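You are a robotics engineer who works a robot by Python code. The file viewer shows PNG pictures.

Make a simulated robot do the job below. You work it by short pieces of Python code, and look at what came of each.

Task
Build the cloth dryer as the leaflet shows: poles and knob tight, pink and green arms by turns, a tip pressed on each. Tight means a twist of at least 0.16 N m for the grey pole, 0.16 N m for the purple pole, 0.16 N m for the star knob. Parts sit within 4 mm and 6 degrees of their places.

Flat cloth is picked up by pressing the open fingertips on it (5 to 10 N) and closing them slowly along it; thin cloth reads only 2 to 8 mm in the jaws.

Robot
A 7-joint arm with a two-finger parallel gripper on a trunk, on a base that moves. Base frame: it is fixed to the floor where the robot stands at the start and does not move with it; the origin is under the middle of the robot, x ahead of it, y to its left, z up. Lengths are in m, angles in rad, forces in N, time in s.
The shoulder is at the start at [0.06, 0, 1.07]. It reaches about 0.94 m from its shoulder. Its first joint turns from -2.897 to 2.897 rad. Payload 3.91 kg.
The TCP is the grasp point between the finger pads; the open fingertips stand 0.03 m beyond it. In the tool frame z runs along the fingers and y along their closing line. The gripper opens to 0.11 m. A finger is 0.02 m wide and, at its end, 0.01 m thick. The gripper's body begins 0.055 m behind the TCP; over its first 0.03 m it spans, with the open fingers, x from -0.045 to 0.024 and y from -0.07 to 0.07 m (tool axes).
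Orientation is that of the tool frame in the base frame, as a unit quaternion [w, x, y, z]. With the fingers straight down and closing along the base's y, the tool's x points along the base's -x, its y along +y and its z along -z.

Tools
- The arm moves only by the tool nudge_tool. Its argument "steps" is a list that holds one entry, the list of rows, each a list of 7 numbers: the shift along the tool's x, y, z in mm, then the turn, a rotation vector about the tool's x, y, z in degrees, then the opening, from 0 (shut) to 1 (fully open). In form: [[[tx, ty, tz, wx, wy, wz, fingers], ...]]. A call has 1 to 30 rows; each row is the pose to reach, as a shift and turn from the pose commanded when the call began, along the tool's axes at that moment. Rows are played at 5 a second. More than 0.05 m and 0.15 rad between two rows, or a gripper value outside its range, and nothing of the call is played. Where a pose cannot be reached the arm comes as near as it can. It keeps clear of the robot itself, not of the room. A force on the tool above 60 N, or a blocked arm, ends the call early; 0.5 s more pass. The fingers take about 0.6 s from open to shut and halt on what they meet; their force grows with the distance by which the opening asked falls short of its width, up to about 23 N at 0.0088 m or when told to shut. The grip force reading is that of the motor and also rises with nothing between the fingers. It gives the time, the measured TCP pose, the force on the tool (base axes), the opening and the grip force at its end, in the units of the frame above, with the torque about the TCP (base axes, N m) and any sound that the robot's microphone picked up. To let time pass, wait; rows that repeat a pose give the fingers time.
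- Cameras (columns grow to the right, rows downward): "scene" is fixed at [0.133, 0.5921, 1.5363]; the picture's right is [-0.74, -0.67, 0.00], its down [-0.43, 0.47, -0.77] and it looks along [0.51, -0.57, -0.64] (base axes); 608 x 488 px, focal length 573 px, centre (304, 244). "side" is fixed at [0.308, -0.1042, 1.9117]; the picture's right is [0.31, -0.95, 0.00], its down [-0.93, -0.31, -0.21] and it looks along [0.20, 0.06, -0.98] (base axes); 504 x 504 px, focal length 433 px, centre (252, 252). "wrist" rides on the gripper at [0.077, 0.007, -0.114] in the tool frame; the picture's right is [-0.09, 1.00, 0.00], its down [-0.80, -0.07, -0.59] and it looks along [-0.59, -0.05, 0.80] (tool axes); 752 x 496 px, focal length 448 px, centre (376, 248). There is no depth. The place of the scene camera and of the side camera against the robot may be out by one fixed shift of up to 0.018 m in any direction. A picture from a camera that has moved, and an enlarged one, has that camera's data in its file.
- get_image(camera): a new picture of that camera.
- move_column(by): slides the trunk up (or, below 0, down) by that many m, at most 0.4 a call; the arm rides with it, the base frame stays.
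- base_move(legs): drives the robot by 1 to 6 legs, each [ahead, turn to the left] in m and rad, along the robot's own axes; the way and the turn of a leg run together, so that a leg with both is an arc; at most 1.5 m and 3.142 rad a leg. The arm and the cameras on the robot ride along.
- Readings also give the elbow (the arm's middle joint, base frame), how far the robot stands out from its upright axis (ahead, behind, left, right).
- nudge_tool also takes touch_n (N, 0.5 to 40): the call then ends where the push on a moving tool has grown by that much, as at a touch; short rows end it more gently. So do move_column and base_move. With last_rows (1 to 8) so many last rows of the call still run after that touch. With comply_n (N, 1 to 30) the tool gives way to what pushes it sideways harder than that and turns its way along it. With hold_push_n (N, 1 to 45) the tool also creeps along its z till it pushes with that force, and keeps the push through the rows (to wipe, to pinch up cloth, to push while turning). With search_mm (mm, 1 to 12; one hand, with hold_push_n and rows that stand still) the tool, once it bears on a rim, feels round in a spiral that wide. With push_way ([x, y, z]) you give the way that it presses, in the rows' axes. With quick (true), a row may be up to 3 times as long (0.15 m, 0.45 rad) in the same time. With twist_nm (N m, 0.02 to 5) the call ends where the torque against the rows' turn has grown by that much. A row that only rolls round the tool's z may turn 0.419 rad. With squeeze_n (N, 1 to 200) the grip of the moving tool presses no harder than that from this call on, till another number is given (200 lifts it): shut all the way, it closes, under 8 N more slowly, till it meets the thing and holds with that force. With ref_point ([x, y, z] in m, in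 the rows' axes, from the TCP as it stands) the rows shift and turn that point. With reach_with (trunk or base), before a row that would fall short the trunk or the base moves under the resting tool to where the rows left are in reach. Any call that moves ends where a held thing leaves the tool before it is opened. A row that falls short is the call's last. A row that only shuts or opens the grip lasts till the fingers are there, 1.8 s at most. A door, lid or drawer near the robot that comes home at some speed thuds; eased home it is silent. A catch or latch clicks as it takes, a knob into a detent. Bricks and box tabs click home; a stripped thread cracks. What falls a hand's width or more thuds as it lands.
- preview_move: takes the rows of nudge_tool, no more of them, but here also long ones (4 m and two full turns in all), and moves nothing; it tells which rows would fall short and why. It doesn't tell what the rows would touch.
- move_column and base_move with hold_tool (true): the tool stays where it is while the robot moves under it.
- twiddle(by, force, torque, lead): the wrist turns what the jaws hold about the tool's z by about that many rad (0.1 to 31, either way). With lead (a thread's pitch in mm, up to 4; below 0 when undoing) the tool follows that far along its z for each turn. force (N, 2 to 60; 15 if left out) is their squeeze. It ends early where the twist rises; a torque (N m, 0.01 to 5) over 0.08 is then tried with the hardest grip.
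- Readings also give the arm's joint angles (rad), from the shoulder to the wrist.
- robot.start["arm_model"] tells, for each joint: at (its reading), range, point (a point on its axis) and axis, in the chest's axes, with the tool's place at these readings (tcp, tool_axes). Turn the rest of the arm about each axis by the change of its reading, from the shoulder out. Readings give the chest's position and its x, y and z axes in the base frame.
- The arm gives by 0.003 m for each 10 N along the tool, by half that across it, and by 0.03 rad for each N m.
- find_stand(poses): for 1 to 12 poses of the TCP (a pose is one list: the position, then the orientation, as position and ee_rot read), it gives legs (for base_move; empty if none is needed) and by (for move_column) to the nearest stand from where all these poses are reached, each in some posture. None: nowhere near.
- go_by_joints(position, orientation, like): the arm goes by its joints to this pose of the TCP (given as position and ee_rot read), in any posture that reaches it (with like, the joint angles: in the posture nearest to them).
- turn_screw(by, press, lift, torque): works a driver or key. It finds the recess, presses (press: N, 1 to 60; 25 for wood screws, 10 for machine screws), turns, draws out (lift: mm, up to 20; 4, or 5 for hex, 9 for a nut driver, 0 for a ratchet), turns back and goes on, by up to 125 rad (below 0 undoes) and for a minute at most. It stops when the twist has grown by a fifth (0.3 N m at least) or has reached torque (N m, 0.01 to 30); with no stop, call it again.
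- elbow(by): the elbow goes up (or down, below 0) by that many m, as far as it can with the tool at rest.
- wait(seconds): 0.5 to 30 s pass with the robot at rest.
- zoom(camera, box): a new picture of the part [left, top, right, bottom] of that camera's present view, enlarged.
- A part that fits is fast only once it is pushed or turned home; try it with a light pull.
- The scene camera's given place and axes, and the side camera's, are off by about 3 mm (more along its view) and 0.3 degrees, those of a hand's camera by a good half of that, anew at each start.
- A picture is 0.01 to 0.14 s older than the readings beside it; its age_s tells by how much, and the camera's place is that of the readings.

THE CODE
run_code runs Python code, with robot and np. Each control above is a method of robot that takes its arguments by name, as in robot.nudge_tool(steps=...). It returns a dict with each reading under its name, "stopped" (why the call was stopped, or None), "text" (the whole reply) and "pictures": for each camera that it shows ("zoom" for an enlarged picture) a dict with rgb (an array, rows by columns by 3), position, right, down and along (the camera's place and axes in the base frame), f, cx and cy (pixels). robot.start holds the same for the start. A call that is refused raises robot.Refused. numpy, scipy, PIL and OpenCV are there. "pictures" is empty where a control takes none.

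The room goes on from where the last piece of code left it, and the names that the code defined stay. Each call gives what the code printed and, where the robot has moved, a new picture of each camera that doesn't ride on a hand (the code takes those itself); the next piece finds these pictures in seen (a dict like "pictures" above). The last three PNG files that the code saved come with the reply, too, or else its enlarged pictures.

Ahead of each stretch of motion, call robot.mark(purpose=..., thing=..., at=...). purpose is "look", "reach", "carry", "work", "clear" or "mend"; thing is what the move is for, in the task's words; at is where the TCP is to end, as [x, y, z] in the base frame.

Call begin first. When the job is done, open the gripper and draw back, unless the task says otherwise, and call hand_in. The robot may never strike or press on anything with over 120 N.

Request:
begin()

```text
The code runs in /workdir/runs/start0.
time_s: 0.0
position: [0.276, -0.2208, 1.0947]
ee_rot: [-0.001, 0.0, 1.0, 0.001]
force: [0.7, -0.4, 0.4]
torque: [0.03, 0.01, -0.02]
grip_width: 0.1101
grip_force: 0.2
joint angles: [0.22, -0.145, -0.531, 2.246, -0.086, 1.023, -0.702]
elbow: [0.0346, -0.0138, 1.4485]
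trunk travel left (down, up): [-0.515, 0.095]
robot x, y, heading: [-0.0028, -0.0011, 0.002]
stands out: [0.333, 0.25, 0.258, 0.292]
chest position: [-0.0002, -0.0005, 1.07]
chest axes: [[1.0, 0.0, 0.0], [0.0, 1.0, 0.0], [0.0, 0.0, 1.0]]
at 0 s; pictures: scene, side
```

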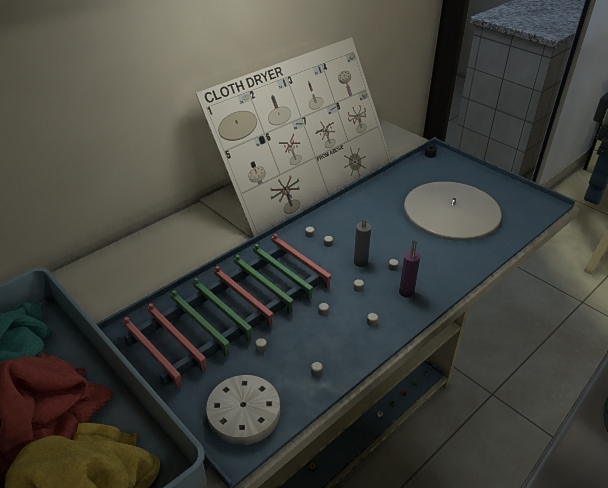

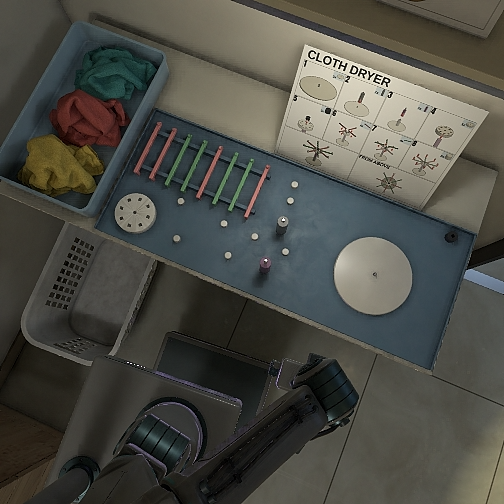

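```python
import json
print({k:v for k,v in robot.start.items() if k not in ('pictures',)})
from PIL import Image
def save(p,name):
    Image.fromarray(p['rgb']).save(name)
z=robot.zoom(camera='scene',box=[190,30,400,240])
print(z.keys(), z['pictures'].keys()); 
p=z['pictures']['zoom']; print({k:v for k,v in p.items() if k!='rgb'}, p['rgb'].shape)
save(p,'a.png')
z=robot.zoom(camera='side',box=[270,35,495,220]); save(z['pictures']['zoom'],'b.png')
```

```text
{'stopped': None, 'text': 'time_s: 0.0\nposition: [0.276, -0.2208, 1.0947]\nee_rot: [-0.001, 0.0, 1.0, 0.001]\nforce: [0.7, -0.4, 0.4]\ntorque: [0.03, 0.01, -0.02]\ngrip_width: 0.1101\ngrip_force: 0.2\njoint angles: [0.22, -0.145, -0.531, 2.246, -0.086, 1.023, -0.702]\nelbow: [0.0346, -0.0138, 1.4485]\ntrunk travel left (down, up): [-0.515, 0.095]\nrobot x, y, heading: [-0.0028, -0.0011, 0.002]\nstands out: [0.333, 0.25, 0.258, 0.292]\nchest position: [-0.0002, -0.0005, 1.07]\nchest axes: [[1.0, 0.0, 0.0], [0.0, 1.0, 0.0], [0.0, 0.0, 1.0]]', 'time_s': 0.0, 'position': [0.276, -0.2208, 1.0947], 'ee_rot': [-0.001, 0.0, 1.0, 0.001], 'force': [0.7, -0.4, 0.4], 'torque': [0.03, 0.01, -0.02], 'grip_width': 0.1101, 'grip_force': 0.2, 'joint angles': [0.22, -0.145, -0.531, 2.246, -0.086, 1.023, -0.702], 'elbow': [0.0346, -0.0138, 1.4485], 'trunk travel left (down, up)': [-0.515, 0.095], 'robot x, y, heading': [-0.0028, -0.0011, 0.002], 'stands out': [0.333, 0.25, 0.258, 0.292], 'chest position': [-0.0002, -0.0005, 1.07], 'chest axes': [[1.0, 0.0, 0.0], [0.0, 1.0, 0.0], [0.0, 0.0, 1.0]], 'arm_model': {'at': [0.22026, -0.14416, -0.53023, 2.24572, -0.08535, 1.02206, -0.70127], 'range': [[-2.86234, 2.86234], [-1.46608, 2.05949], [-2.56563, 2.56563], [0.03491, 2.56563], [-2.86234, 2.86234], [-2.00713, 2.00713], [-3.00197, 3.00197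]], 'point': [[0.06, 0.0, -0.1599], [0.06, 0.0, 0.0001], [0.044, 0.0036, 0.1129], [0.034, -0.0138, 0.3808], [0.12, -0.0906, 0.3545], [0.2751, -0.2216, 0.2304], [0.2751, -0.2216, 0.1604]], 'axis': [[0.0, 0.0, -1.0], [0.2185, 0.9758, 0.0], [-0.1403, 0.0314, 0.9896], [0.6768, 0.7325, 0.0727], [0.6518, -0.5505, -0.5215], [0.6452, 0.764, 0.0], [0.0, 0.0, -1.0]], 'slides': [False, False, False, False, False, False, False], 'tcp': [0.2751, -0.2216, 0.0254], 'tool_axes': [[-1.0, 0.0, 0.0], [0.0, 1.0, 0.0], [0.0, 0.0, -1.0]]}}
dict_keys(['stopped', 'text', '2.32 times; it has an f, cx and cy of its own', 'pictures']) dict_keys(['zoom'])
{'position': array([0.133 , 0.5921, 1.5363]), 'right': array([-0.7431, -0.6692,  0.    ]), 'down': array([-0.4274,  0.4747, -0.7694]), 'along': array([ 0.5149, -0.5718, -0.6387]), 'f': 1331.8, 'cx': 324.9, 'cy': 497.3, 'age_s': 0.077} (488, 608, 3)
at 0 s; pictures: a.png, b.png
```

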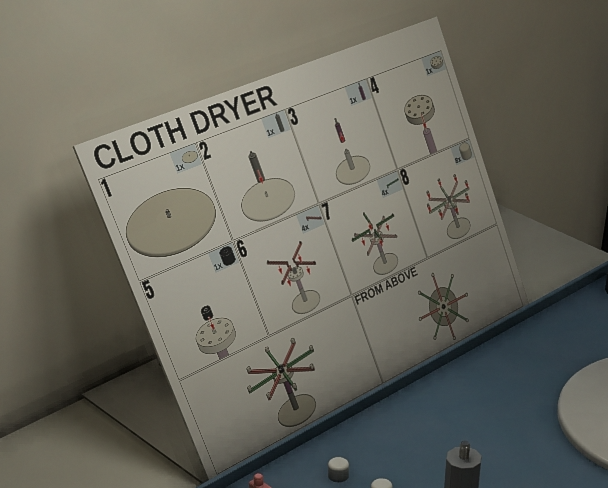

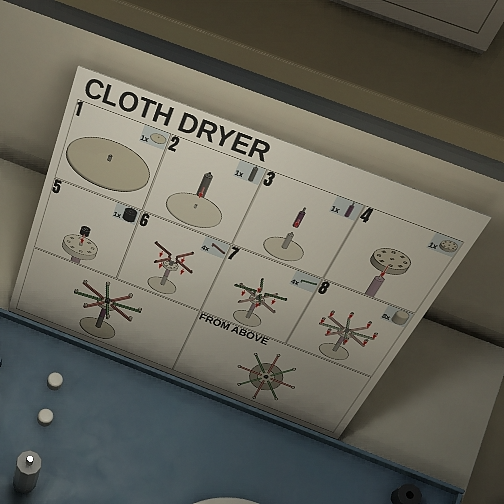

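```python
def Z(cam,box,name=None,gain=1.0):
    p=robot.zoom(camera=cam,box=box)['pictures']['zoom']
    if name:
        a=p['rgb'].astype(float)/255
        a=np.clip(a*gain,0,1)
        Image.fromarray((a*255).astype('uint8')).save(name)
    return p
def mosaic(ps,name,ncol=2,gain=1.5):
    ims=[np.clip(p['rgb'].astype(float)*gain,0,255).astype('uint8') for p in ps]
    h=max(i.shape[0] for i in ims); w=max(i.shape[1] for i in ims)
    nrow=(len(ims)+ncol-1)//ncol
    M=np.zeros((nrow*h,ncol*w,3),'uint8')
    for k,i in enumerate(ims):
        M[(k//ncol)*h:(k//ncol)*h+i.shape[0],(k%ncol)*w:(k%ncol)*w+i.shape[1]]=i
    Image.fromarray(M).save(name)
ps=[Z('scene',b) for b in ([200,85,300,165],[280,50,380,130],[225,120,325,200],[300,85,400,165])]
mosaic(ps,'a.png')
ps=[Z('side',b) for b in ([295,65,379,149],[370,85,454,169],[285,105,369,189],[365,135,449,219])]
mosaic(ps,'b.png')
```

```text
at 0 s; pictures: a.png, b.png
```

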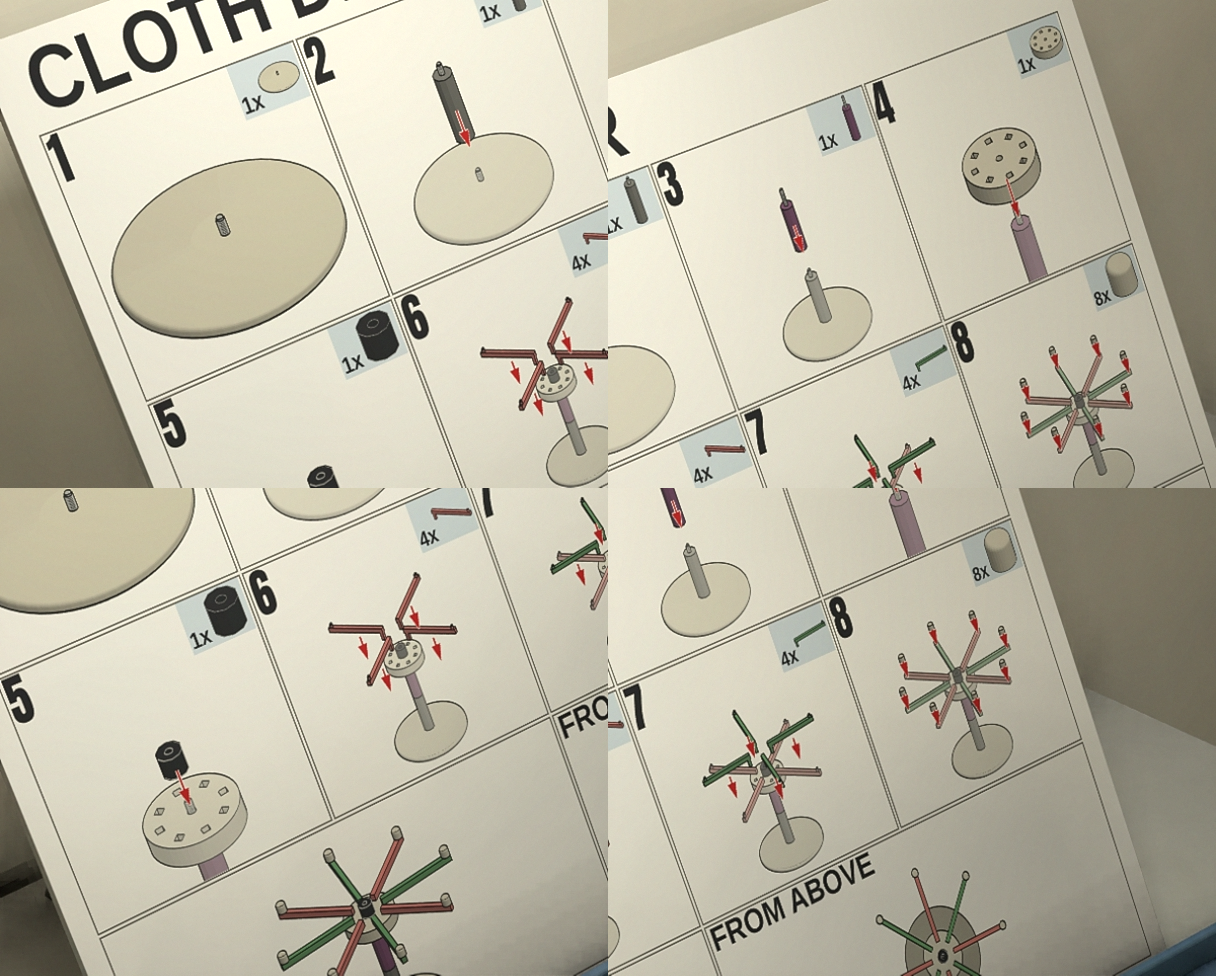

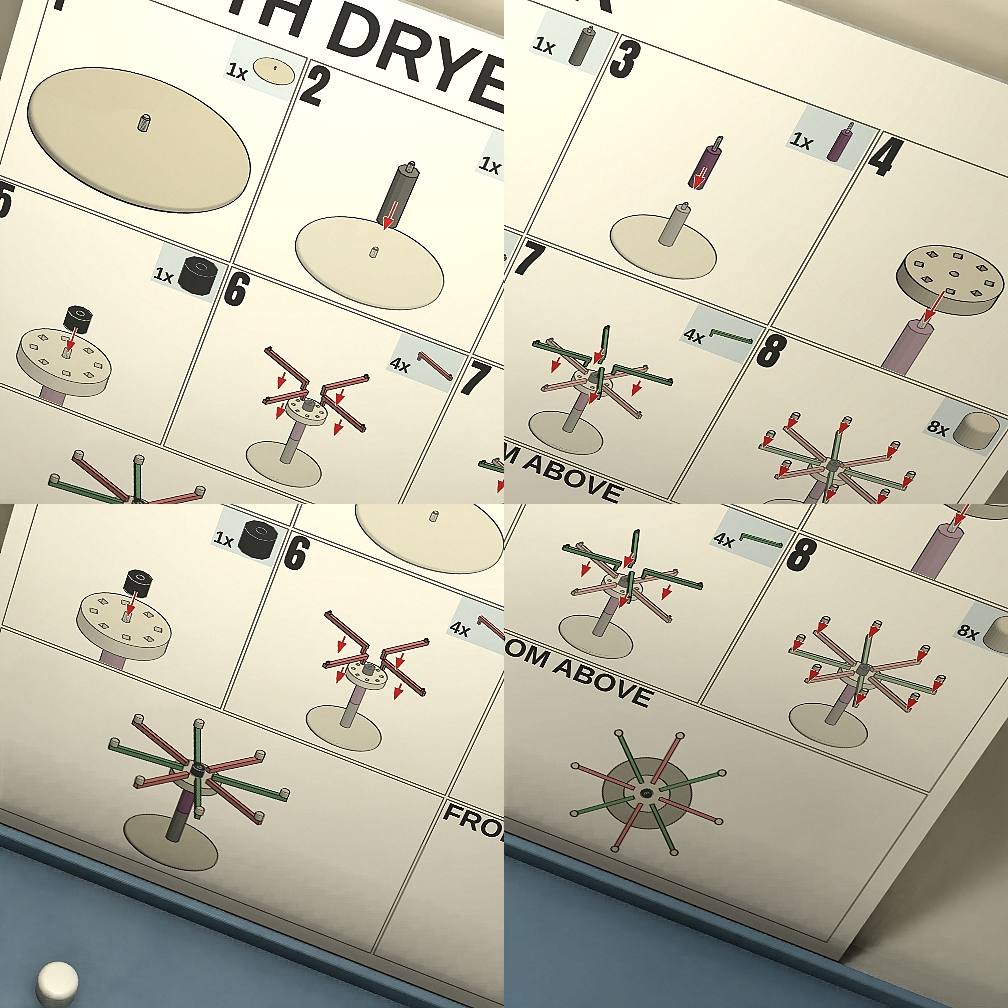

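```python
ps=[Z('scene',b) for b in ([110,285,235,400],[195,350,315,455],[330,205,450,305],[395,130,520,245])]
mosaic(ps,'a.png',gain=1.8)
ps=[Z('side',b) for b in ([125,110,215,200],[195,140,285,230],[100,175,190,265],[240,200,324,284])]
mosaic(ps,'b.png')
ps=[Z('side',b) for b in ([325,225,425,325],[410,195,494,279])]+[Z('scene',b) for b in ([225,225,345,325],[385,120,485,200])]
mosaic(ps,'c.png',gain=2)
```

```text
at 0 s; pictures: a.png, b.png, c.png
```

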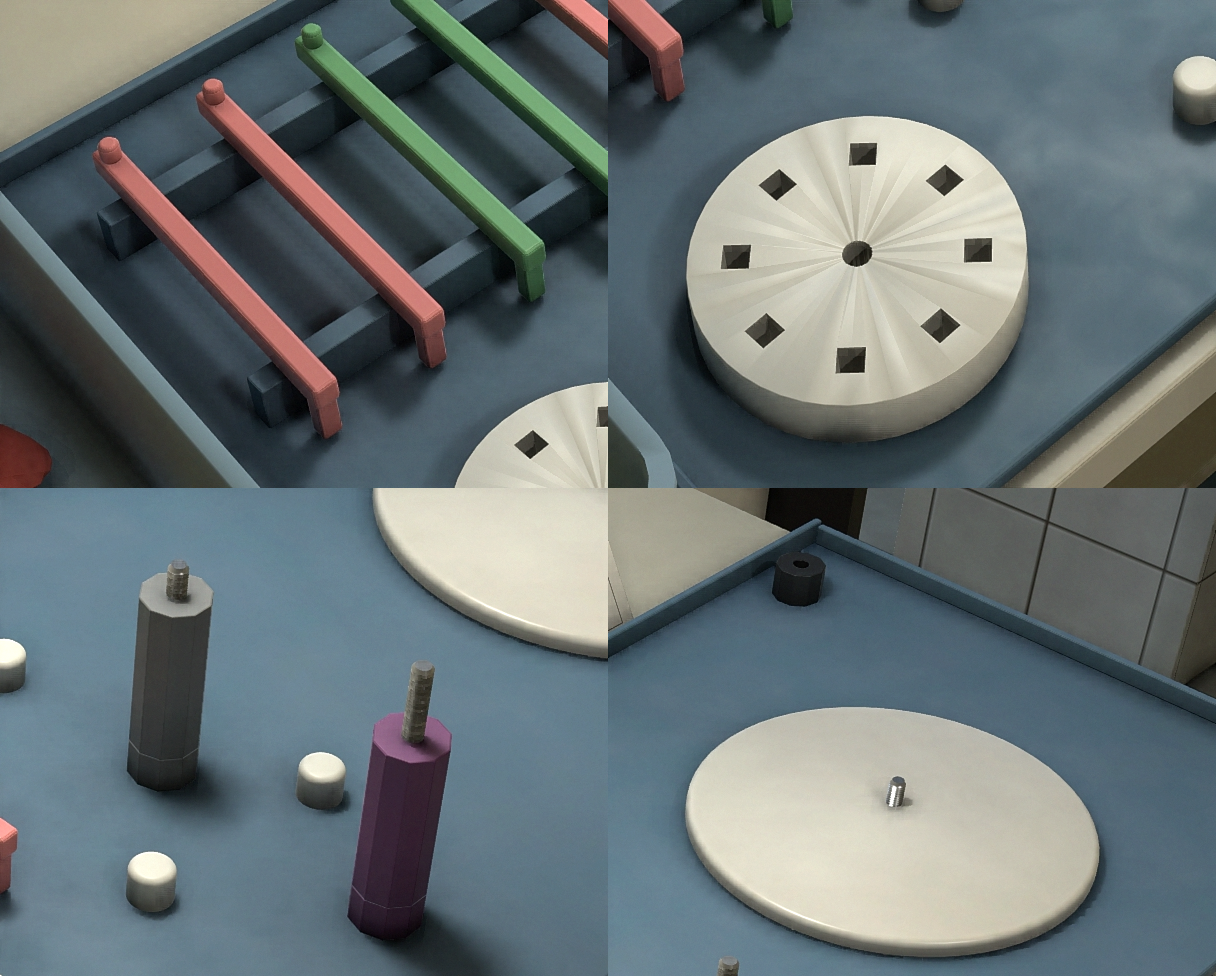

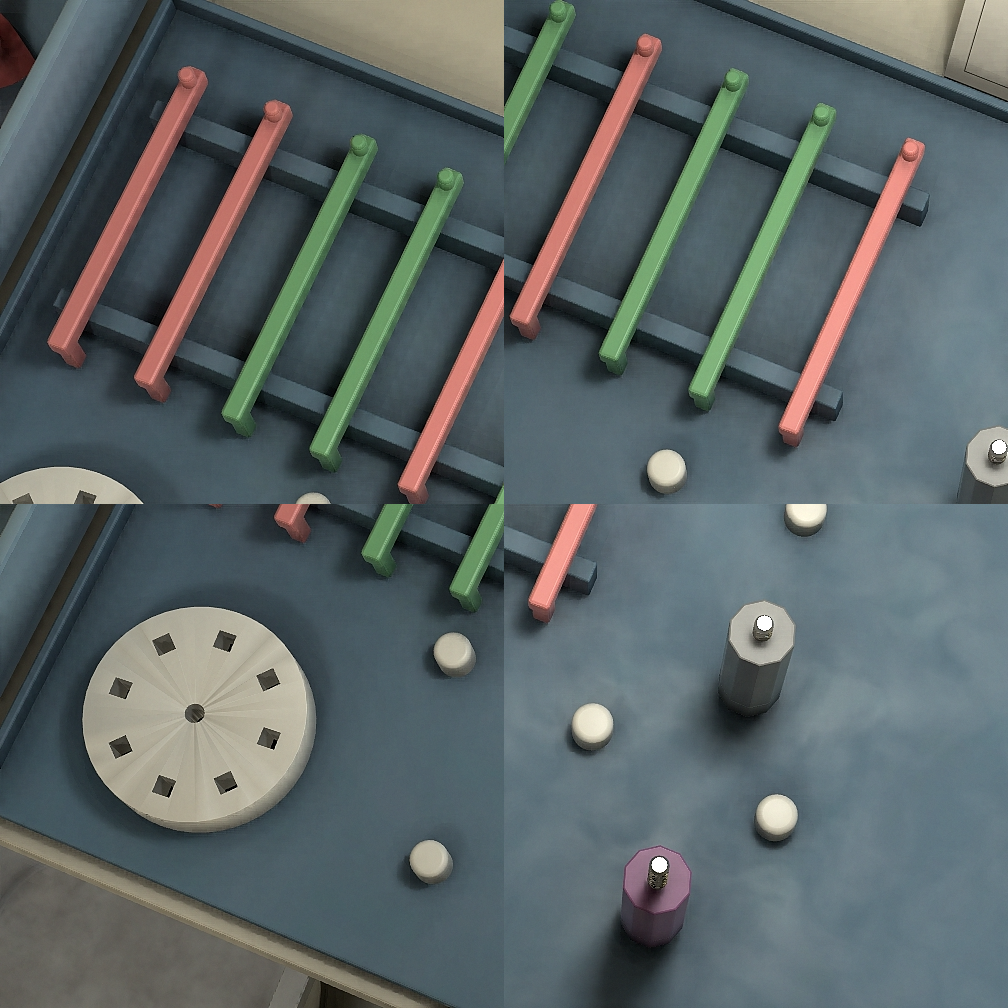

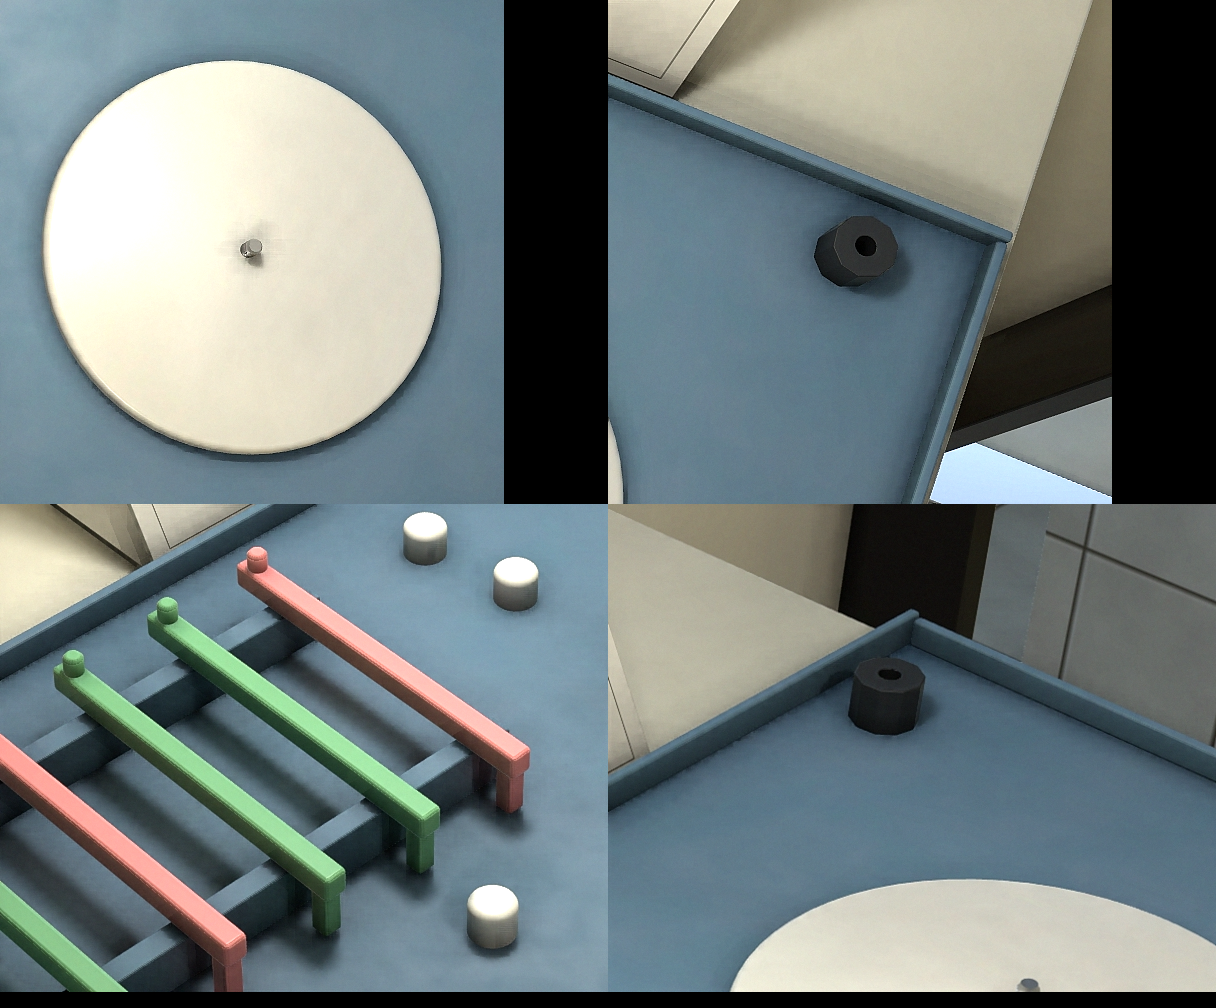

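```python
def ray(p,u,v):
    d=np.array(p['along'])+np.array(p['right'])*(u-p['cx'])/p['f']+np.array(p['down'])*(v-p['cy'])/p['f']
    return np.array(p['position']),d/np.linalg.norm(d)
def proj(p,X):
    d=np.array(X)-np.array(p['position']); z=d@np.array(p['along'])
    return np.stack([p['cx']+p['f']*(d@np.array(p['right']))/z,p['cy']+p['f']*(d@np.array(p['down']))/z],-1)
def tri(rays):
    A=np.zeros((3,3));b=np.zeros(3)
    for o,d in rays:
        M=np.eye(3)-np.outer(d,d);A+=M;b+=M@o
    X=np.linalg.solve(A,b)
    return X,[np.linalg.norm((np.eye(3)-np.outer(d,d))@(X-o)) for o,d in rays]
def onz(p,u,v,z):
    o,d=ray(p,u,v); return o+d*(z-o[2])/d[2]
S=[Z('scene',b) for b in ([110,285,235,400],[195,350,315,455],[330,205,450,305],[395,130,520,245],[225,225,345,325],[385,120,485,200])]
D=[Z('side',b) for b in ([125,110,215,200],[195,140,285,230],[100,175,190,265],[240,200,324,284],[325,225,425,325],[410,195,494,279])]
np.set_printoptions(precision=4,suppress=True)
def T(n,a,b):
    X,e=tri([ray(*a),ray(*b)]); print(n,X,np.round(e[0]*2000,1)); return X
T('hub c',(S[1],857-608,254),(D[2],195,713-504))
T('grey stud top',(S[2],178,565-488),(D[3],764-504,623-504))
T('grey top',(S[2],176,595-488),(D[3],761-504,634-504))
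T('purple stud top',(S[2],423,667-488),(D[3],659-504,864-504))
T('purple top',(S[2],413,738-488),(D[3],657-504,880-504))
T('base stud top',(S[3],898-608,780-488),(D[4],254,246))
T('base stud bot',(S[3],895-608,803-488),(D[4],248,251))
T('knob top',(S[5],889-608,674-504),(D[5],865-608,245))
T('tip',(S[2],322,767-488),(D[3],777-504,815-504))
T('tip',(S[2],152,867-488),(D[3],592-504,724-504))
T('arm1 pin',(S[0],108,144),(D[0],188,75))
T('arm2 pin',(S[0],212,85),(D[0],273,109))
T('arm8 pin',(S[4],257,553-504),(D[1],911-504,149))
w=robot.get_image(camera='wrist'); pw=w['pictures']['wrist']; print({k:v for k,v in pw.items() if k!='rgb'})
save(pw,'a.png')
```

```text
hub c [0.5269 0.2884 0.8297] 3.7
grey stud top [ 0.6024 -0.0865  0.9127] 5.8
grey top [ 0.6019 -0.0864  0.8989] 5.5
purple stud top [ 0.4924 -0.0772  0.9305] 6.6
purple top [ 0.4921 -0.0775  0.8984] 6.6
base stud top [ 0.5596 -0.3444  0.8461] 7.9
base stud bot [ 0.5594 -0.3454  0.8319] 8.4
knob top [ 0.719  -0.5104  0.8341] 9.1
tip [ 0.5484 -0.1155  0.8266] 6.3
tip [ 0.5622 -0.028   0.8266] 5.3
arm1 pin [0.7744 0.3116 0.8496] 1.8
arm2 pin [0.7699 0.2665 0.8505] 2.1
arm8 pin [ 0.7457 -0.0036  0.8521] 4.7
{'position': array([ 0.1978, -0.216 ,  1.2103]), 'right': array([ 0.0889,  0.996 , -0.0003]), 'down': array([ 0.8007, -0.0713,  0.5948]), 'along': array([ 0.5924, -0.0531, -0.8039]), 'f': 448.4, 'cx': 376.0, 'cy': 248.0, 'age_s': 0.091}
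at 0 s; pictures: a.png
```

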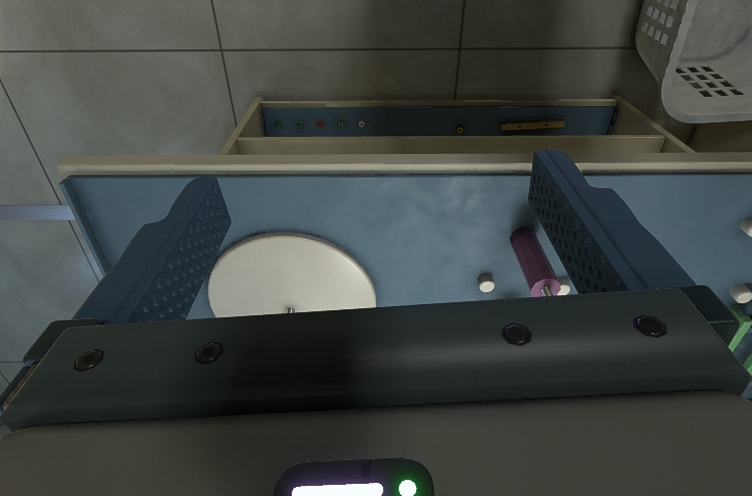

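```python
from scipy.spatial.transform import Rotation as Rot
def Rdown(yaw):
    return Rot.from_euler('z',yaw).as_matrix()@np.diag([-1.,1,-1])
def quat(R):
    q=Rot.from_matrix(R).as_quat(); return [q[3],q[0],q[1],q[2]]
def Rq(q): return Rot.from_quat([q[1],q[2],q[3],q[0]]).as_matrix()
def pose(p,yaw): return [float(x) for x in list(p)+quat(Rdown(yaw))]
poses=[pose([0.72,-0.51,0.845],0),pose([0.72,-0.51,0.95],0),pose([0.66,0.31,0.86],0),pose([0.66,0.31,0.95],0),pose([0.527,0.288,0.845],0),
pose([0.56,-0.345,1.12],0),pose([0.69,-0.43,1.11],0),pose([0.41,-0.345,1.1],0),pose([0.56,-0.5,1.11],0),pose([0.56,-0.345,0.9],0),pose([0.49,-0.077,0.88],0)]
print(robot.find_stand(poses=poses)['text'])
ps=[Z('side',[0,200,300,500]),Z('side',[150,250,400,500])]
mosaic(ps,'a.png',gain=2)
p0=robot.start['pictures']
print(p0.keys())
for uv in [(433,372),(97,222),(474,233),(158,110)]:
    print(onz(p0['side'],*uv,0.815))
```

```text
legs: [[0.0, -0.785], [0.2121, 0.0], [0.0, 0.785]]
by: 0.0
dict_keys(['scene', 'wrist', 'side'])
[ 0.3799 -0.5464  0.815 ]
[0.4759 0.3794 0.815 ]
[ 0.7557 -0.5673  0.815 ]
[0.8279 0.3416 0.815 ]
at 0 s; pictures: scene, side, a.png
```

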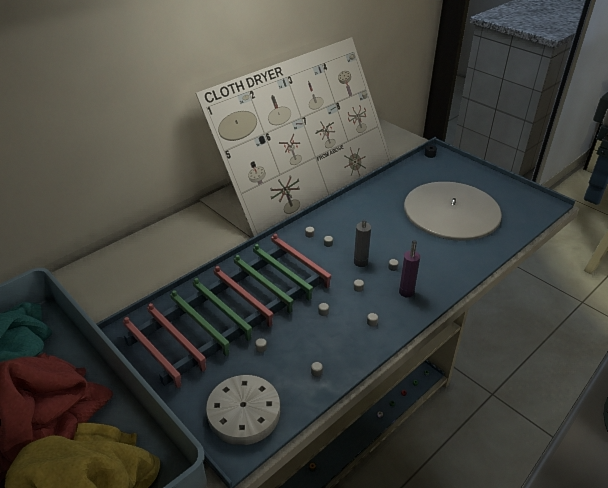

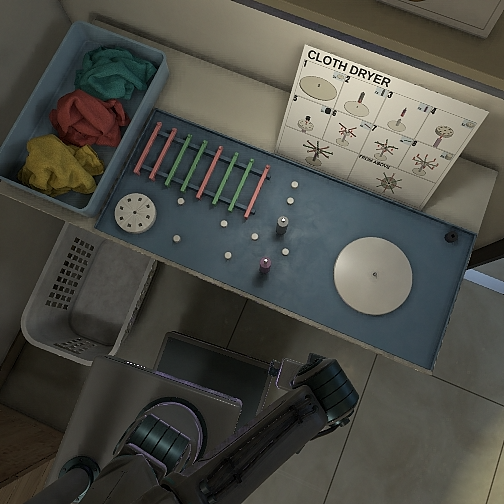

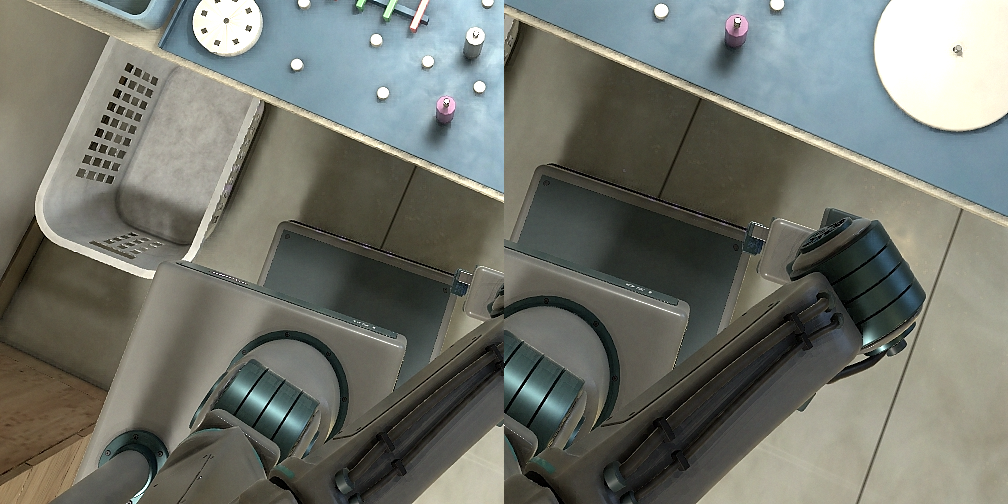

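```python
print(tri([ray(p0['wrist'],260,98),ray(p0['scene'],447,388)]))
print('shelf floor', onz(p0['wrist'],260,98,0.0),onz(p0['wrist'],618,97,0.0),onz(p0['wrist'],260,98,0.08))
print('shelf 2', tri([ray(p0['wrist'],241,140),ray(p0['scene'],462,325)]))
for z in (0.25,0.35): print('base front',onz(p0['side'],168,332,z),onz(p0['side'],275,364,z))
for z in (0.8,0.85,0.9): print('trunk',onz(p0['side'],97,355,z),onz(p0['side'],242,401,z))
print('basket',tri([ray(p0['wrist'],668,118),ray(p0['side'],155,258)]), onz(p0['side'],112,355,0.3),onz(p0['side'],155,262,0.3))
am=robot.start['arm_model']
q0=np.array(am['at']); PT=np.array(am['point']); AX=np.array(am['axis']); AX/=np.linalg.norm(AX,axis=1)[:,None]
RNG=np.array(am['range']); tcp0=np.array(am['tcp']); R0=np.array(am['tool_axes']).T
def fk(q,full=False):
    R=np.eye(3);t=np.zeros(3);pts=[];axs=[]
    for i in range(7):
        pts.append(R@PT[i]+t);axs.append(R@AX[i])
        Ri=Rot.from_rotvec(AX[i]*(q[i]-q0[i])).as_matrix()
        t=t+R@(PT[i]-Ri@PT[i]);R=R@Ri
    if full: return R@tcp0+t,R@R0,np.array(pts),np.array(axs)
    return R@tcp0+t,R@R0
def ik(p,R,qi,it=60):
    q=np.array(qi,float)
    for k in range(it):
        x,Rc,pts,axs=fk(q,True)
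        e=np.r_[p-x,0.3*Rot.from_matrix(R@Rc.T).as_rotvec()]
        if np.linalg.norm(e)<1e-5:break
        J=np.vstack([np.cross(axs,x-pts).T,0.3*axs.T])
        dq=J.T@np.linalg.solve(J@J.T+1e-4*np.eye(6),e)
        dq*=min(1,0.3/max(abs(dq).max(),1e-9))
        q=np.clip(q+dq,RNG[:,0],RNG[:,1])
    return q,np.linalg.norm(e)
def ikw(p,yaw,stand,qi,cz=1.07):
    Rb=Rot.from_euler('z',stand[2]).as_matrix()
    return ik(Rb.T@(np.array(p)-np.array([stand[0],stand[1],cz])),Rb.T@Rdown(yaw),qi)
for stand in [(0.13,-0.02,-0.2),(0.14,-0.06,-0.1)]:
    print(stand)
    for P in poses:
        q,e=ikw(P[:3],0,stand,q0); print(np.round(P[:3],2),np.round(q,2),round(e,4))
```

```text
(array([ 0.5563, -0.5648, -0.0137]), [np.float64(0.00922906798501601), np.float64(0.00922906798501591)])
shelf floor [ 0.5617 -0.5623  0.    ] [0.6446 0.3967 0.    ] [ 0.5377 -0.5394  0.08  ]
shelf 2 (array([ 0.5432, -0.5302,  0.3212]), [np.float64(0.0042331985236587835), np.float64(0.004233198523658785)])
base front [0.247  0.2095 0.25  ] [ 0.2615 -0.2095  0.25  ]
base front [0.2507 0.1906 0.35  ] [ 0.2643 -0.2032  0.35  ]
trunk [0.1588 0.2544 0.8   ] [ 0.1681 -0.1244  0.8   ]
trunk [0.1656 0.2382 0.85  ] [ 0.1744 -0.1235  0.85  ]
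trunk [0.1723 0.2221 0.9   ] [ 0.1806 -0.1226  0.9   ]
basket (array([0.4958, 0.2768, 0.4643]), [np.float64(0.030540142001293766), np.float64(0.030540142001293687)]) [0.1087 0.364  0.3   ] [0.4778 0.338  0.3   ]
(0.13, -0.02, -0.2)
[ 0.72 -0.51  0.84] [ 0.41  1.3  -0.39  0.66  0.4   1.22 -0.86] 0.0
[ 0.72 -0.51  0.95] [ 0.42  1.19 -0.4   0.6   0.38  1.4  -0.85] 0.0
[0.66 0.31 0.86] [-0.67  0.87  0.24  1.52 -0.26  0.79  0.82] 0.0
[0.66 0.31 0.95] [-0.59  0.74  0.36  1.49 -0.29  0.96  0.84] 0.0
[0.53 0.29 0.84] [-0.64  0.72  0.39  1.97 -0.51  0.54  1.19] 0.0
[ 0.56 -0.34  1.12] [ 0.13  0.32 -0.46  1.66  0.15  1.19 -0.83] 0.0
[ 0.69 -0.43  1.11] [ 0.28  0.78 -0.43  0.94  0.3   1.47 -0.82] 0.0
[ 0.41 -0.34  1.1 ] [ 0.18  0.07 -0.6   2.03  0.05  1.05 -1.01] 0.0
[ 0.56 -0.5   1.11] [ 0.39  0.66 -0.54  1.2   0.33  1.37 -1.11] 0.0
[ 0.56 -0.34  0.9 ] [ 0.21  0.63 -0.38  1.9   0.36  0.68 -1.  ] 0.0
[ 0.49 -0.08  0.88] [-0.15  0.37 -0.11  2.5   0.14  0.28 -0.28] 0.0
(0.14, -0.06, -0.1)
[ 0.72 -0.51  0.84] [ 0.43  1.18 -0.41  0.95  0.43  1.09 -0.91] 0.0
[ 0.72 -0.51  0.95] [ 0.42  1.05 -0.44  0.91  0.4   1.26 -0.89] 0.0
[0.66 0.31 0.86] [-0.65  0.89  0.21  1.46 -0.22  0.81  0.84] 0.0
[0.66 0.31 0.95] [-0.59  0.77  0.31  1.43 -0.26  0.98  0.86] 0.0
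[0.53 0.29 0.84] [-0.66  0.74  0.34  1.92 -0.44  0.56  1.19] 0.0
[ 0.56 -0.34  1.12] [ 0.15  0.25 -0.49  1.77  0.13  1.16 -0.77] 0.0
[ 0.69 -0.43  1.11] [ 0.29  0.69 -0.47  1.13  0.3   1.39 -0.81] 0.0
[ 0.41 -0.34  1.1 ] [ 0.22 -0.03 -0.6   2.13 -0.02  1.04 -0.9 ] 0.0
[ 0.56 -0.5   1.11] [ 0.4   0.57 -0.6   1.36  0.32  1.3  -1.1 ] 0.0
[ 0.56 -0.34  0.9 ] [ 0.23  0.58 -0.4   2.01  0.38  0.62 -0.99] 0.0
[ 0.49 -0.08  0.88] [-0.14  0.35 -0.08  2.54  0.11  0.26 -0.15] 0.0
at 0 s; pictures: none, as the robot has not moved
```

```python
for uv in [(295,184),(290,201),(286,251),(255,236),(224,223),(228,255),(181,201),(177,238)]:
    print(onz(p0['side'],*uv,0.826))
print('bin',tri([ray(p0['scene'],45,270),ray(p0['side'],165,52)]),tri([ray(p0['scene'],200,458),ray(p0['side'],91,213)]))
print('leaflet top',tri([ray(p0['scene'],197,92),ray(p0['side'],305,45)]),tri([ray(p0['scene'],353,38),ray(p0['side'],489,111)]))
print('leaflet bot',tri([ray(p0['scene'],251,232),ray(p0['side'],275,153)]))
def clear(stand,cz,p,yaw,axis=(0.56,-0.345)):
    q,e=ikw(p,yaw,stand,q0,cz)
    x,R,pts,axs=fk(q,True)
    Rb=Rot.from_euler('z',stand[2]).as_matrix()
    W=pts@Rb.T+np.array([stand[0],stand[1],cz])
    seg=np.vstack([np.linspace(W[i],W[i+1],30) for i in (1,2,3,4)])
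    return q,e,np.min(np.linalg.norm(seg-np.array([*axis,1.04]),axis=1))
for stand in [(0.12,-0.07,-0.1),(0.135,-0.07,-0.1)]:
  for cz in (1.07,1.15):
    print(stand,cz)
    for P in ([0.72,-0.51,0.845],[0.72,-0.51,1.1],[0.49,-0.08,0.885],[0.5,0.02,0.84],[0.66,0.31,0.86],[0.69,-0.43,1.11],[0.41,-0.33,1.06]):
        q,e,c=clear(stand,cz,P,0); print('  ',P,np.round(q,2),round(e,4),round(c,3))
```

```text
[ 0.7347 -0.0838  0.826 ]
[ 0.6855 -0.0852  0.826 ]
[ 0.554 -0.115  0.826]
[ 0.5668 -0.0273  0.826 ]
[0.5747 0.06   0.826 ]
[0.4977 0.0228 0.826 ]
[0.5961 0.1868 0.826 ]
[0.499  0.1622 0.826 ]
bin (array([0.9556, 0.3523, 0.8791]), [np.float64(0.008294950649490892), np.float64(0.008294950649490807)]) (array([0.4912, 0.389 , 0.8518]), [np.float64(0.004011721465518894), np.float64(0.004011721465519005)])
leaflet top (array([ 0.9496, -0.016 ,  1.0753]), [np.float64(0.0018086510087452457), np.float64(0.001808651008745199)]) (array([ 0.9157, -0.4332,  1.0734]), [np.float64(0.006195052380291551), np.float64(0.0061950523802915426)])
leaflet bot (array([ 0.808 , -0.0047,  0.8221]), [np.float64(0.0040448830030637), np.float64(0.004044883003063669)])
(0.12, -0.07, -0.1) 1.07
   [0.72, -0.51, 0.845] [ 0.42  1.21 -0.41  0.88  0.42  1.12 -0.86] 0.0 0.11
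   [0.72, -0.51, 1.1] [ 0.5   1.09 -0.44  0.36  0.4   1.73 -0.75] 0.0 0.209
   [0.49, -0.08, 0.885] [-0.17  0.36 -0.09  2.48  0.1   0.31 -0.11] 0.0 0.279
   [0.5, 0.02, 0.84] [-0.38  0.53  0.02  2.4  -0.04  0.21  0.33] 0.0 0.37
   [0.66, 0.31, 0.86] [-0.66  0.94  0.2   1.36 -0.21  0.87  0.82] 0.0 0.449
   [0.69, -0.43, 1.11] [ 0.27  0.72 -0.45  1.06  0.3   1.42 -0.77] 0.0 0.297
   [0.41, -0.33, 1.06] [ 0.19  0.02 -0.55  2.22  0.01  0.91 -0.85] 0.0 0.271
(0.12, -0.07, -0.1) 1.15
   [0.72, -0.51, 0.845] [ 0.43  1.35 -0.39  0.82  0.44  1.04 -0.86] 0.0 0.126
   [0.72, -0.51, 1.1] [ 0.43  1.04 -0.45  0.72  0.39  1.44 -0.82] 0.0 0.291
   [0.49, -0.08, 0.885] [-0.12  0.62 -0.03  2.46  0.32  0.06 -0.32] 0.0 0.279
   [0.5, 0.02, 0.84] [-0.39  0.78 -0.    2.36  0.18  0.01  0.11] 0.0 0.37
   [0.66, 0.31, 0.86] [-0.71  1.08  0.11  1.33 -0.14  0.74  0.77] 0.0 0.471
   [0.69, -0.43, 1.11] [ 0.26  0.77 -0.44  1.22  0.32  1.23 -0.8 ] 0.0 0.312
   [0.41, -0.33, 1.06] [ 0.22  0.19 -0.56  2.32  0.16  0.67 -1.  ] 0.0 0.271
(0.135, -0.07, -0.1) 1.07
   [0.72, -0.51, 0.845] [ 0.41  1.17 -0.41  0.97  0.43  1.08 -0.89] 0.0 0.119
   [0.72, -0.51, 1.1] [ 0.46  0.98 -0.46  0.59  0.38  1.62 -0.81] 0.0 0.24
   [0.49, -0.08, 0.885] [-0.15  0.34 -0.07  2.52  0.09  0.28 -0.1 ] 0.0 0.279
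   [0.5, 0.02, 0.84] [-0.37  0.51  0.04  2.45 -0.1   0.18  0.4 ] 0.0 0.37
   [0.66, 0.31, 0.86] [-0.66  0.92  0.21  1.41 -0.22  0.84  0.84] 0.0 0.44
   [0.69, -0.43, 1.11] [ 0.27  0.68 -0.46  1.14  0.29  1.39 -0.79] 0.0 0.3
   [0.41, -0.33, 1.06] [ 0.2  -0.01 -0.57  2.24 -0.01  0.91 -0.86] 0.0 0.271
(0.135, -0.07, -0.1) 1.15
   [0.72, -0.51, 0.845] [ 0.43  1.31 -0.39  0.91  0.45  0.99 -0.89] 0.0 0.136
   [0.72, -0.51, 1.1] [ 0.41  0.98 -0.46  0.83  0.38  1.39 -0.85] 0.0 0.302
   [0.49, -0.08, 0.885] [-0.1   0.61 -0.01  2.51  0.31  0.02 -0.32] 0.0 0.279
   [0.5, 0.02, 0.84] [-0.4   0.77  0.01  2.4   0.15 -0.03  0.15] 0.0 0.37
   [0.66, 0.31, 0.86] [-0.72  1.05  0.12  1.38 -0.16  0.71  0.8 ] 0.0 0.462
   [0.69, -0.43, 1.11] [ 0.26  0.73 -0.45  1.28  0.32  1.2  -0.82] 0.0 0.313
   [0.41, -0.33, 1.06] [ 0.23  0.17 -0.58  2.35  0.15  0.66 -1.02] 0.0 0.271
at 0 s; pictures: none, as the robot has not moved
```

```python
def arcs(legs,s=(0,0,0)):
    x,y,h=s
    for L,a in legs:
        c=L*np.sinc(a/2/np.pi); x+=c*np.cos(h+a/2);y+=c*np.sin(h+a/2);h+=a
    return x,y,h
legs=[[0.075,-0.85],[0.075,0.75]]
print(arcs(legs))
robot.mark(purpose='reach',thing='grey pole',at=[0.39,-0.31,1.095])
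r=robot.base_move(legs=legs); print(r['text'])
cur=r
WP=[]
def wpic(name=None,gain=1.5):
    p=robot.get_image(camera='wrist')['pictures']['wrist']; p=dict(p)
    p['tcp']=np.array(cur['position']);p['R']=Rq(cur['ee_rot']);WP.append(p)
    if name: mosaic([p],name,1,gain)
    return p
wpic('a.png')
```

```text
(np.float64(0.1314341463617252), np.float64(-0.06350358906710005), -0.09999999999999998)
time_s: 4.8
position: [0.3836, -0.3106, 1.0951]
ee_rot: [0.0, 0.05, 0.999, 0.001]
force: [0.7, 0.1, 0.3]
torque: [0.02, 0.01, -0.03]
grip_width: 0.1101
grip_force: 0.1
joint angles: [0.22, -0.145, -0.531, 2.246, -0.086, 1.021, -0.702]
elbow: [0.1632, -0.0804, 1.4499]
trunk travel left (down, up): [-0.515, 0.095]
robot x, y, heading: [0.1285, -0.0645, -0.101]
stands out: [0.333, 0.252, 0.258, 0.292]
chest position: [0.1317, -0.0635, 1.0696]
chest axes: [[0.9951, -0.0991, 0.0001], [0.0991, 0.9951, 0.0], [-0.0001, 0.0, 1.0]]
at 5 s; pictures: scene, side, a.png
```

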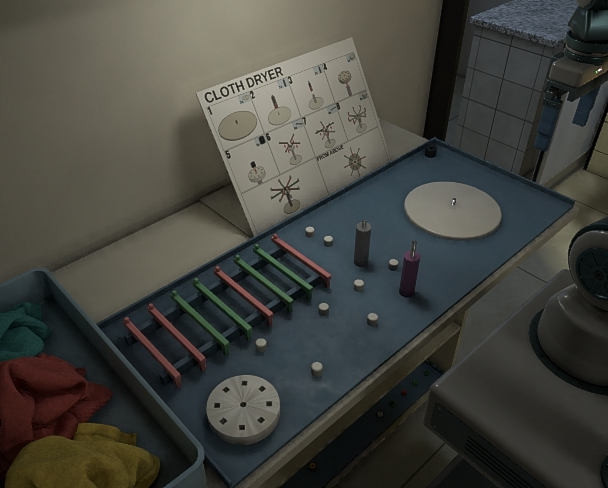

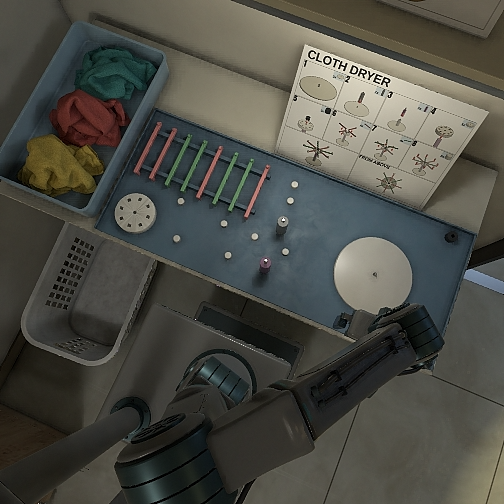

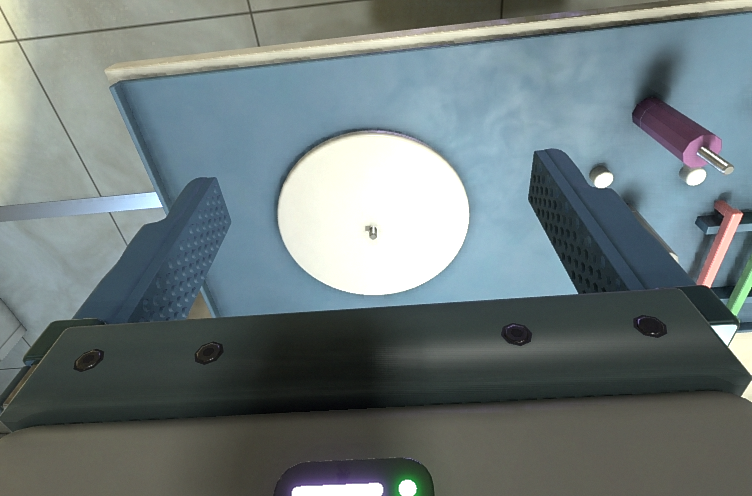

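```python
import cv2
from scipy.optimize import least_squares
from scipy.ndimage import map_coordinates, gaussian_filter
CAL={'scene':np.zeros(6),'side':np.zeros(6),'wrist':np.zeros(6)}
def cam(p,cal=None):
    c=(cal or CAL)[p['cam']]
    M=np.array([p['right'],p['down'],p['along']]).T
    U,_,Vt=np.linalg.svd(M);M=U@Vt
    return np.array(p['position'])+M@c[:3], M@Rot.from_rotvec(c[3:]).as_matrix()
def proj(p,X,cal=None):
    o,M=cam(p,cal); d=(np.array(X)-o)@M
    return np.stack([p['cx']+p['f']*d[...,0]/d[...,2],p['cy']+p['f']*d[...,1]/d[...,2]],-1)
def ray(p,u,v):
    o,M=cam(p); d=M@np.array([(u-p['cx'])/p['f'],(v-p['cy'])/p['f'],1]); return o,d/np.linalg.norm(d)
for k in p0: p0[k]['cam']=k
WP[0]['cam']='wrist'
SZ={'scene':(608,488),'side':(504,504),'wrist':(752,496)}
def full(c):
    p=dict(robot.get_image(camera=c)['pictures'][c]);p['cam']=c
    p['tcp']=np.array(cur['position']);p['R']=Rq(cur['ee_rot']);return p
def Z(c,box):
    p=dict(robot.zoom(camera=c,box=[int(round(b)) for b in box])['pictures']['zoom']);p['cam']=c
    p['tcp']=np.array(cur['position']);p['R']=Rq(cur['ee_rot']);return p
def ZA(c,X,k=6,ref=None):
    ref=ref or (p0[c] if c!='wrist' else full('wrist'))
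    u,v=proj(ref,X);W,H=SZ[c];w,h=W/k,H/k
    l=np.clip(u-w/2,0,W-w);t=np.clip(v-h/2,0,H-h)
    return Z(c,[l,t,l+w,t+h])
def wpic(name=None,gain=1.3):
    p=full('wrist');WP.append(p)
    if name: mosaic([p],name,1,gain)
    return p
PIX0=0.5  # pixel centre convention
def edges(p,P,Tg,w,sig=1.0,prior=True):
    if ('sm',sig) not in p:
        p[('sm',sig)]=gaussian_filter(np.sqrt(p['rgb'].astype(np.float32)+4),(sig,sig,0))
    im=p[('sm',sig)]
    uv=proj(p,P);t=proj(p,P+1e-4*Tg)-uv;t/=np.linalg.norm(t,axis=1)[:,None]+1e-12
    n=np.stack([t[:,1],-t[:,0]],1); s=np.arange(-w-1,w+1.01,0.5)
    G=uv[:,None]+s[None,:,None]*n[:,None]-PIX0
    pr=np.stack([map_coordinates(im[...,c],[G[...,1],G[...,0]],order=1,mode='nearest') for c in range(3)],-1)
    g=np.linalg.norm(pr[:,2:]-pr[:,:-2],axis=-1); ss=s[1:-1]
    k=np.argmax((g*(np.exp(-0.5*(ss/w)**2) if prior else 1))[:,1:-1],1)+1; i=np.arange(len(P))
    a,b,c=g[i,k-1],g[i,k],g[i,k+1]; off=np.clip(0.5*(a-c)/np.minimum(a-2*b+c,-1e-6),-1,1)
    d=ss[k]+0.5*off; H,W=im.shape[:2]
    ok=(uv[:,0]>w+2)&(uv[:,0]<W-w-2)&(uv[:,1]>w+2)&(uv[:,1]<H-w-2)&(b>0.15)
    return uv+d[:,None]*n,n,ok,b
def fit(model,x0,pics,free=None,ws=(12,6,3),prior=None,sig=1.0):
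    x=np.array(x0,float);free=list(range(len(x))) if free is None else list(free)
    for w in ws:
        obs=[]
        for p in pics:
            P,Tg,vis=model(x,p); e,n,ok,b=edges(p,P,Tg,w,sig); obs.append((p,e,n,ok&vis))
        def res(y):
            xx=x.copy();xx[free]=y
            r=[(((proj(p,model(xx,p)[0])-e)*n).sum(1))[ok] for p,e,n,ok in obs]
            if prior is not None: r.append(prior(xx))
            return np.concatenate(r)
        s=least_squares(res,x[free],loss='cauchy',f_scale=max(0.5,w/5),x_scale=1e-3);x[free]=s.x
    return x,obs,float(np.median(abs(s.fun)))
def draw(p,P,col=(255,0,0),gain=1.5,base=None):
    im=np.ascontiguousarray(np.clip(p['rgb']*float(gain),0,255).astype('uint8')) if base is None else base
    for u,v in proj(p,P):
        if 0<=u<im.shape[1] and 0<=v<im.shape[0]: cv2.circle(im,(int(u),int(v)),1,col,-1)
    return im
def show(ims,name,ncol=2): mosaic([{'rgb':i} for i in ims],name,ncol,1.0)
def poly(c,R,n,ph,m=6):
    a=ph+np.arange(n+1)*2*np.pi/n;V=np.array(c)+R*np.stack([np.cos(a),np.sin(a),0*a],1)
    f=np.linspace(0.18,0.82,m)
    P=(V[:-1,None]+f[None,:,None]*(V[1:]-V[:-1])[:,None]).reshape(-1,3)
    Tg=np.repeat(V[1:]-V[:-1],m,0);return P,Tg/np.linalg.norm(Tg,axis=1)[:,None]
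def circ(c,R,n=60):
    a=np.arange(n)*2*np.pi/n
    return np.array(c)+R*np.stack([np.cos(a),np.sin(a),0*a],1),np.stack([-np.sin(a),np.cos(a),0*a],1)
def m_deca(x,p):
    P,Tg=poly(x[:3],x[3],10,x[4]);return P,Tg,np.ones(len(P),bool)
def m_hub(x,p):
    # x: c(3),R,phase,r holes,side,centre hole r
    Ps=[circ(x[:3],x[3],80),circ(x[:3],x[7],20)]
    for k in range(8):
        a=x[4]+k*np.pi/4;Ps.append(poly(x[:3]+x[5]*np.array([np.cos(a),np.sin(a),0]),x[6]/2**.5,4,a+np.pi/4,4))
    P=np.vstack([a for a,b in Ps]);return P,np.vstack([b for a,b in Ps]),np.ones(len(P),bool)
G0=np.array([0.6019,-0.0864,0.8989]);PU0=np.array([0.4921,-0.0775,0.8984]);K0=np.array([0.719,-0.5104,0.8341]);H0=np.array([0.5269,0.2884,0.8297]);B0=np.array([0.5596,-0.3444,0.8461])
FP={n:[ZA('scene',X,k),ZA('side',X,6)] for n,X,k in (('grey',G0,6),('purple',PU0,6),('knob',K0,6),('hub',H0,6),('stud',B0,6))}
wz=[ZA('wrist',B0,6),ZA('wrist',PU0,4)]
mosaic(FP['grey']+FP['stud'],'a.png');mosaic(wz,'b.png',gain=1)
```

```text
at 5 s; pictures: a.png, b.png
```

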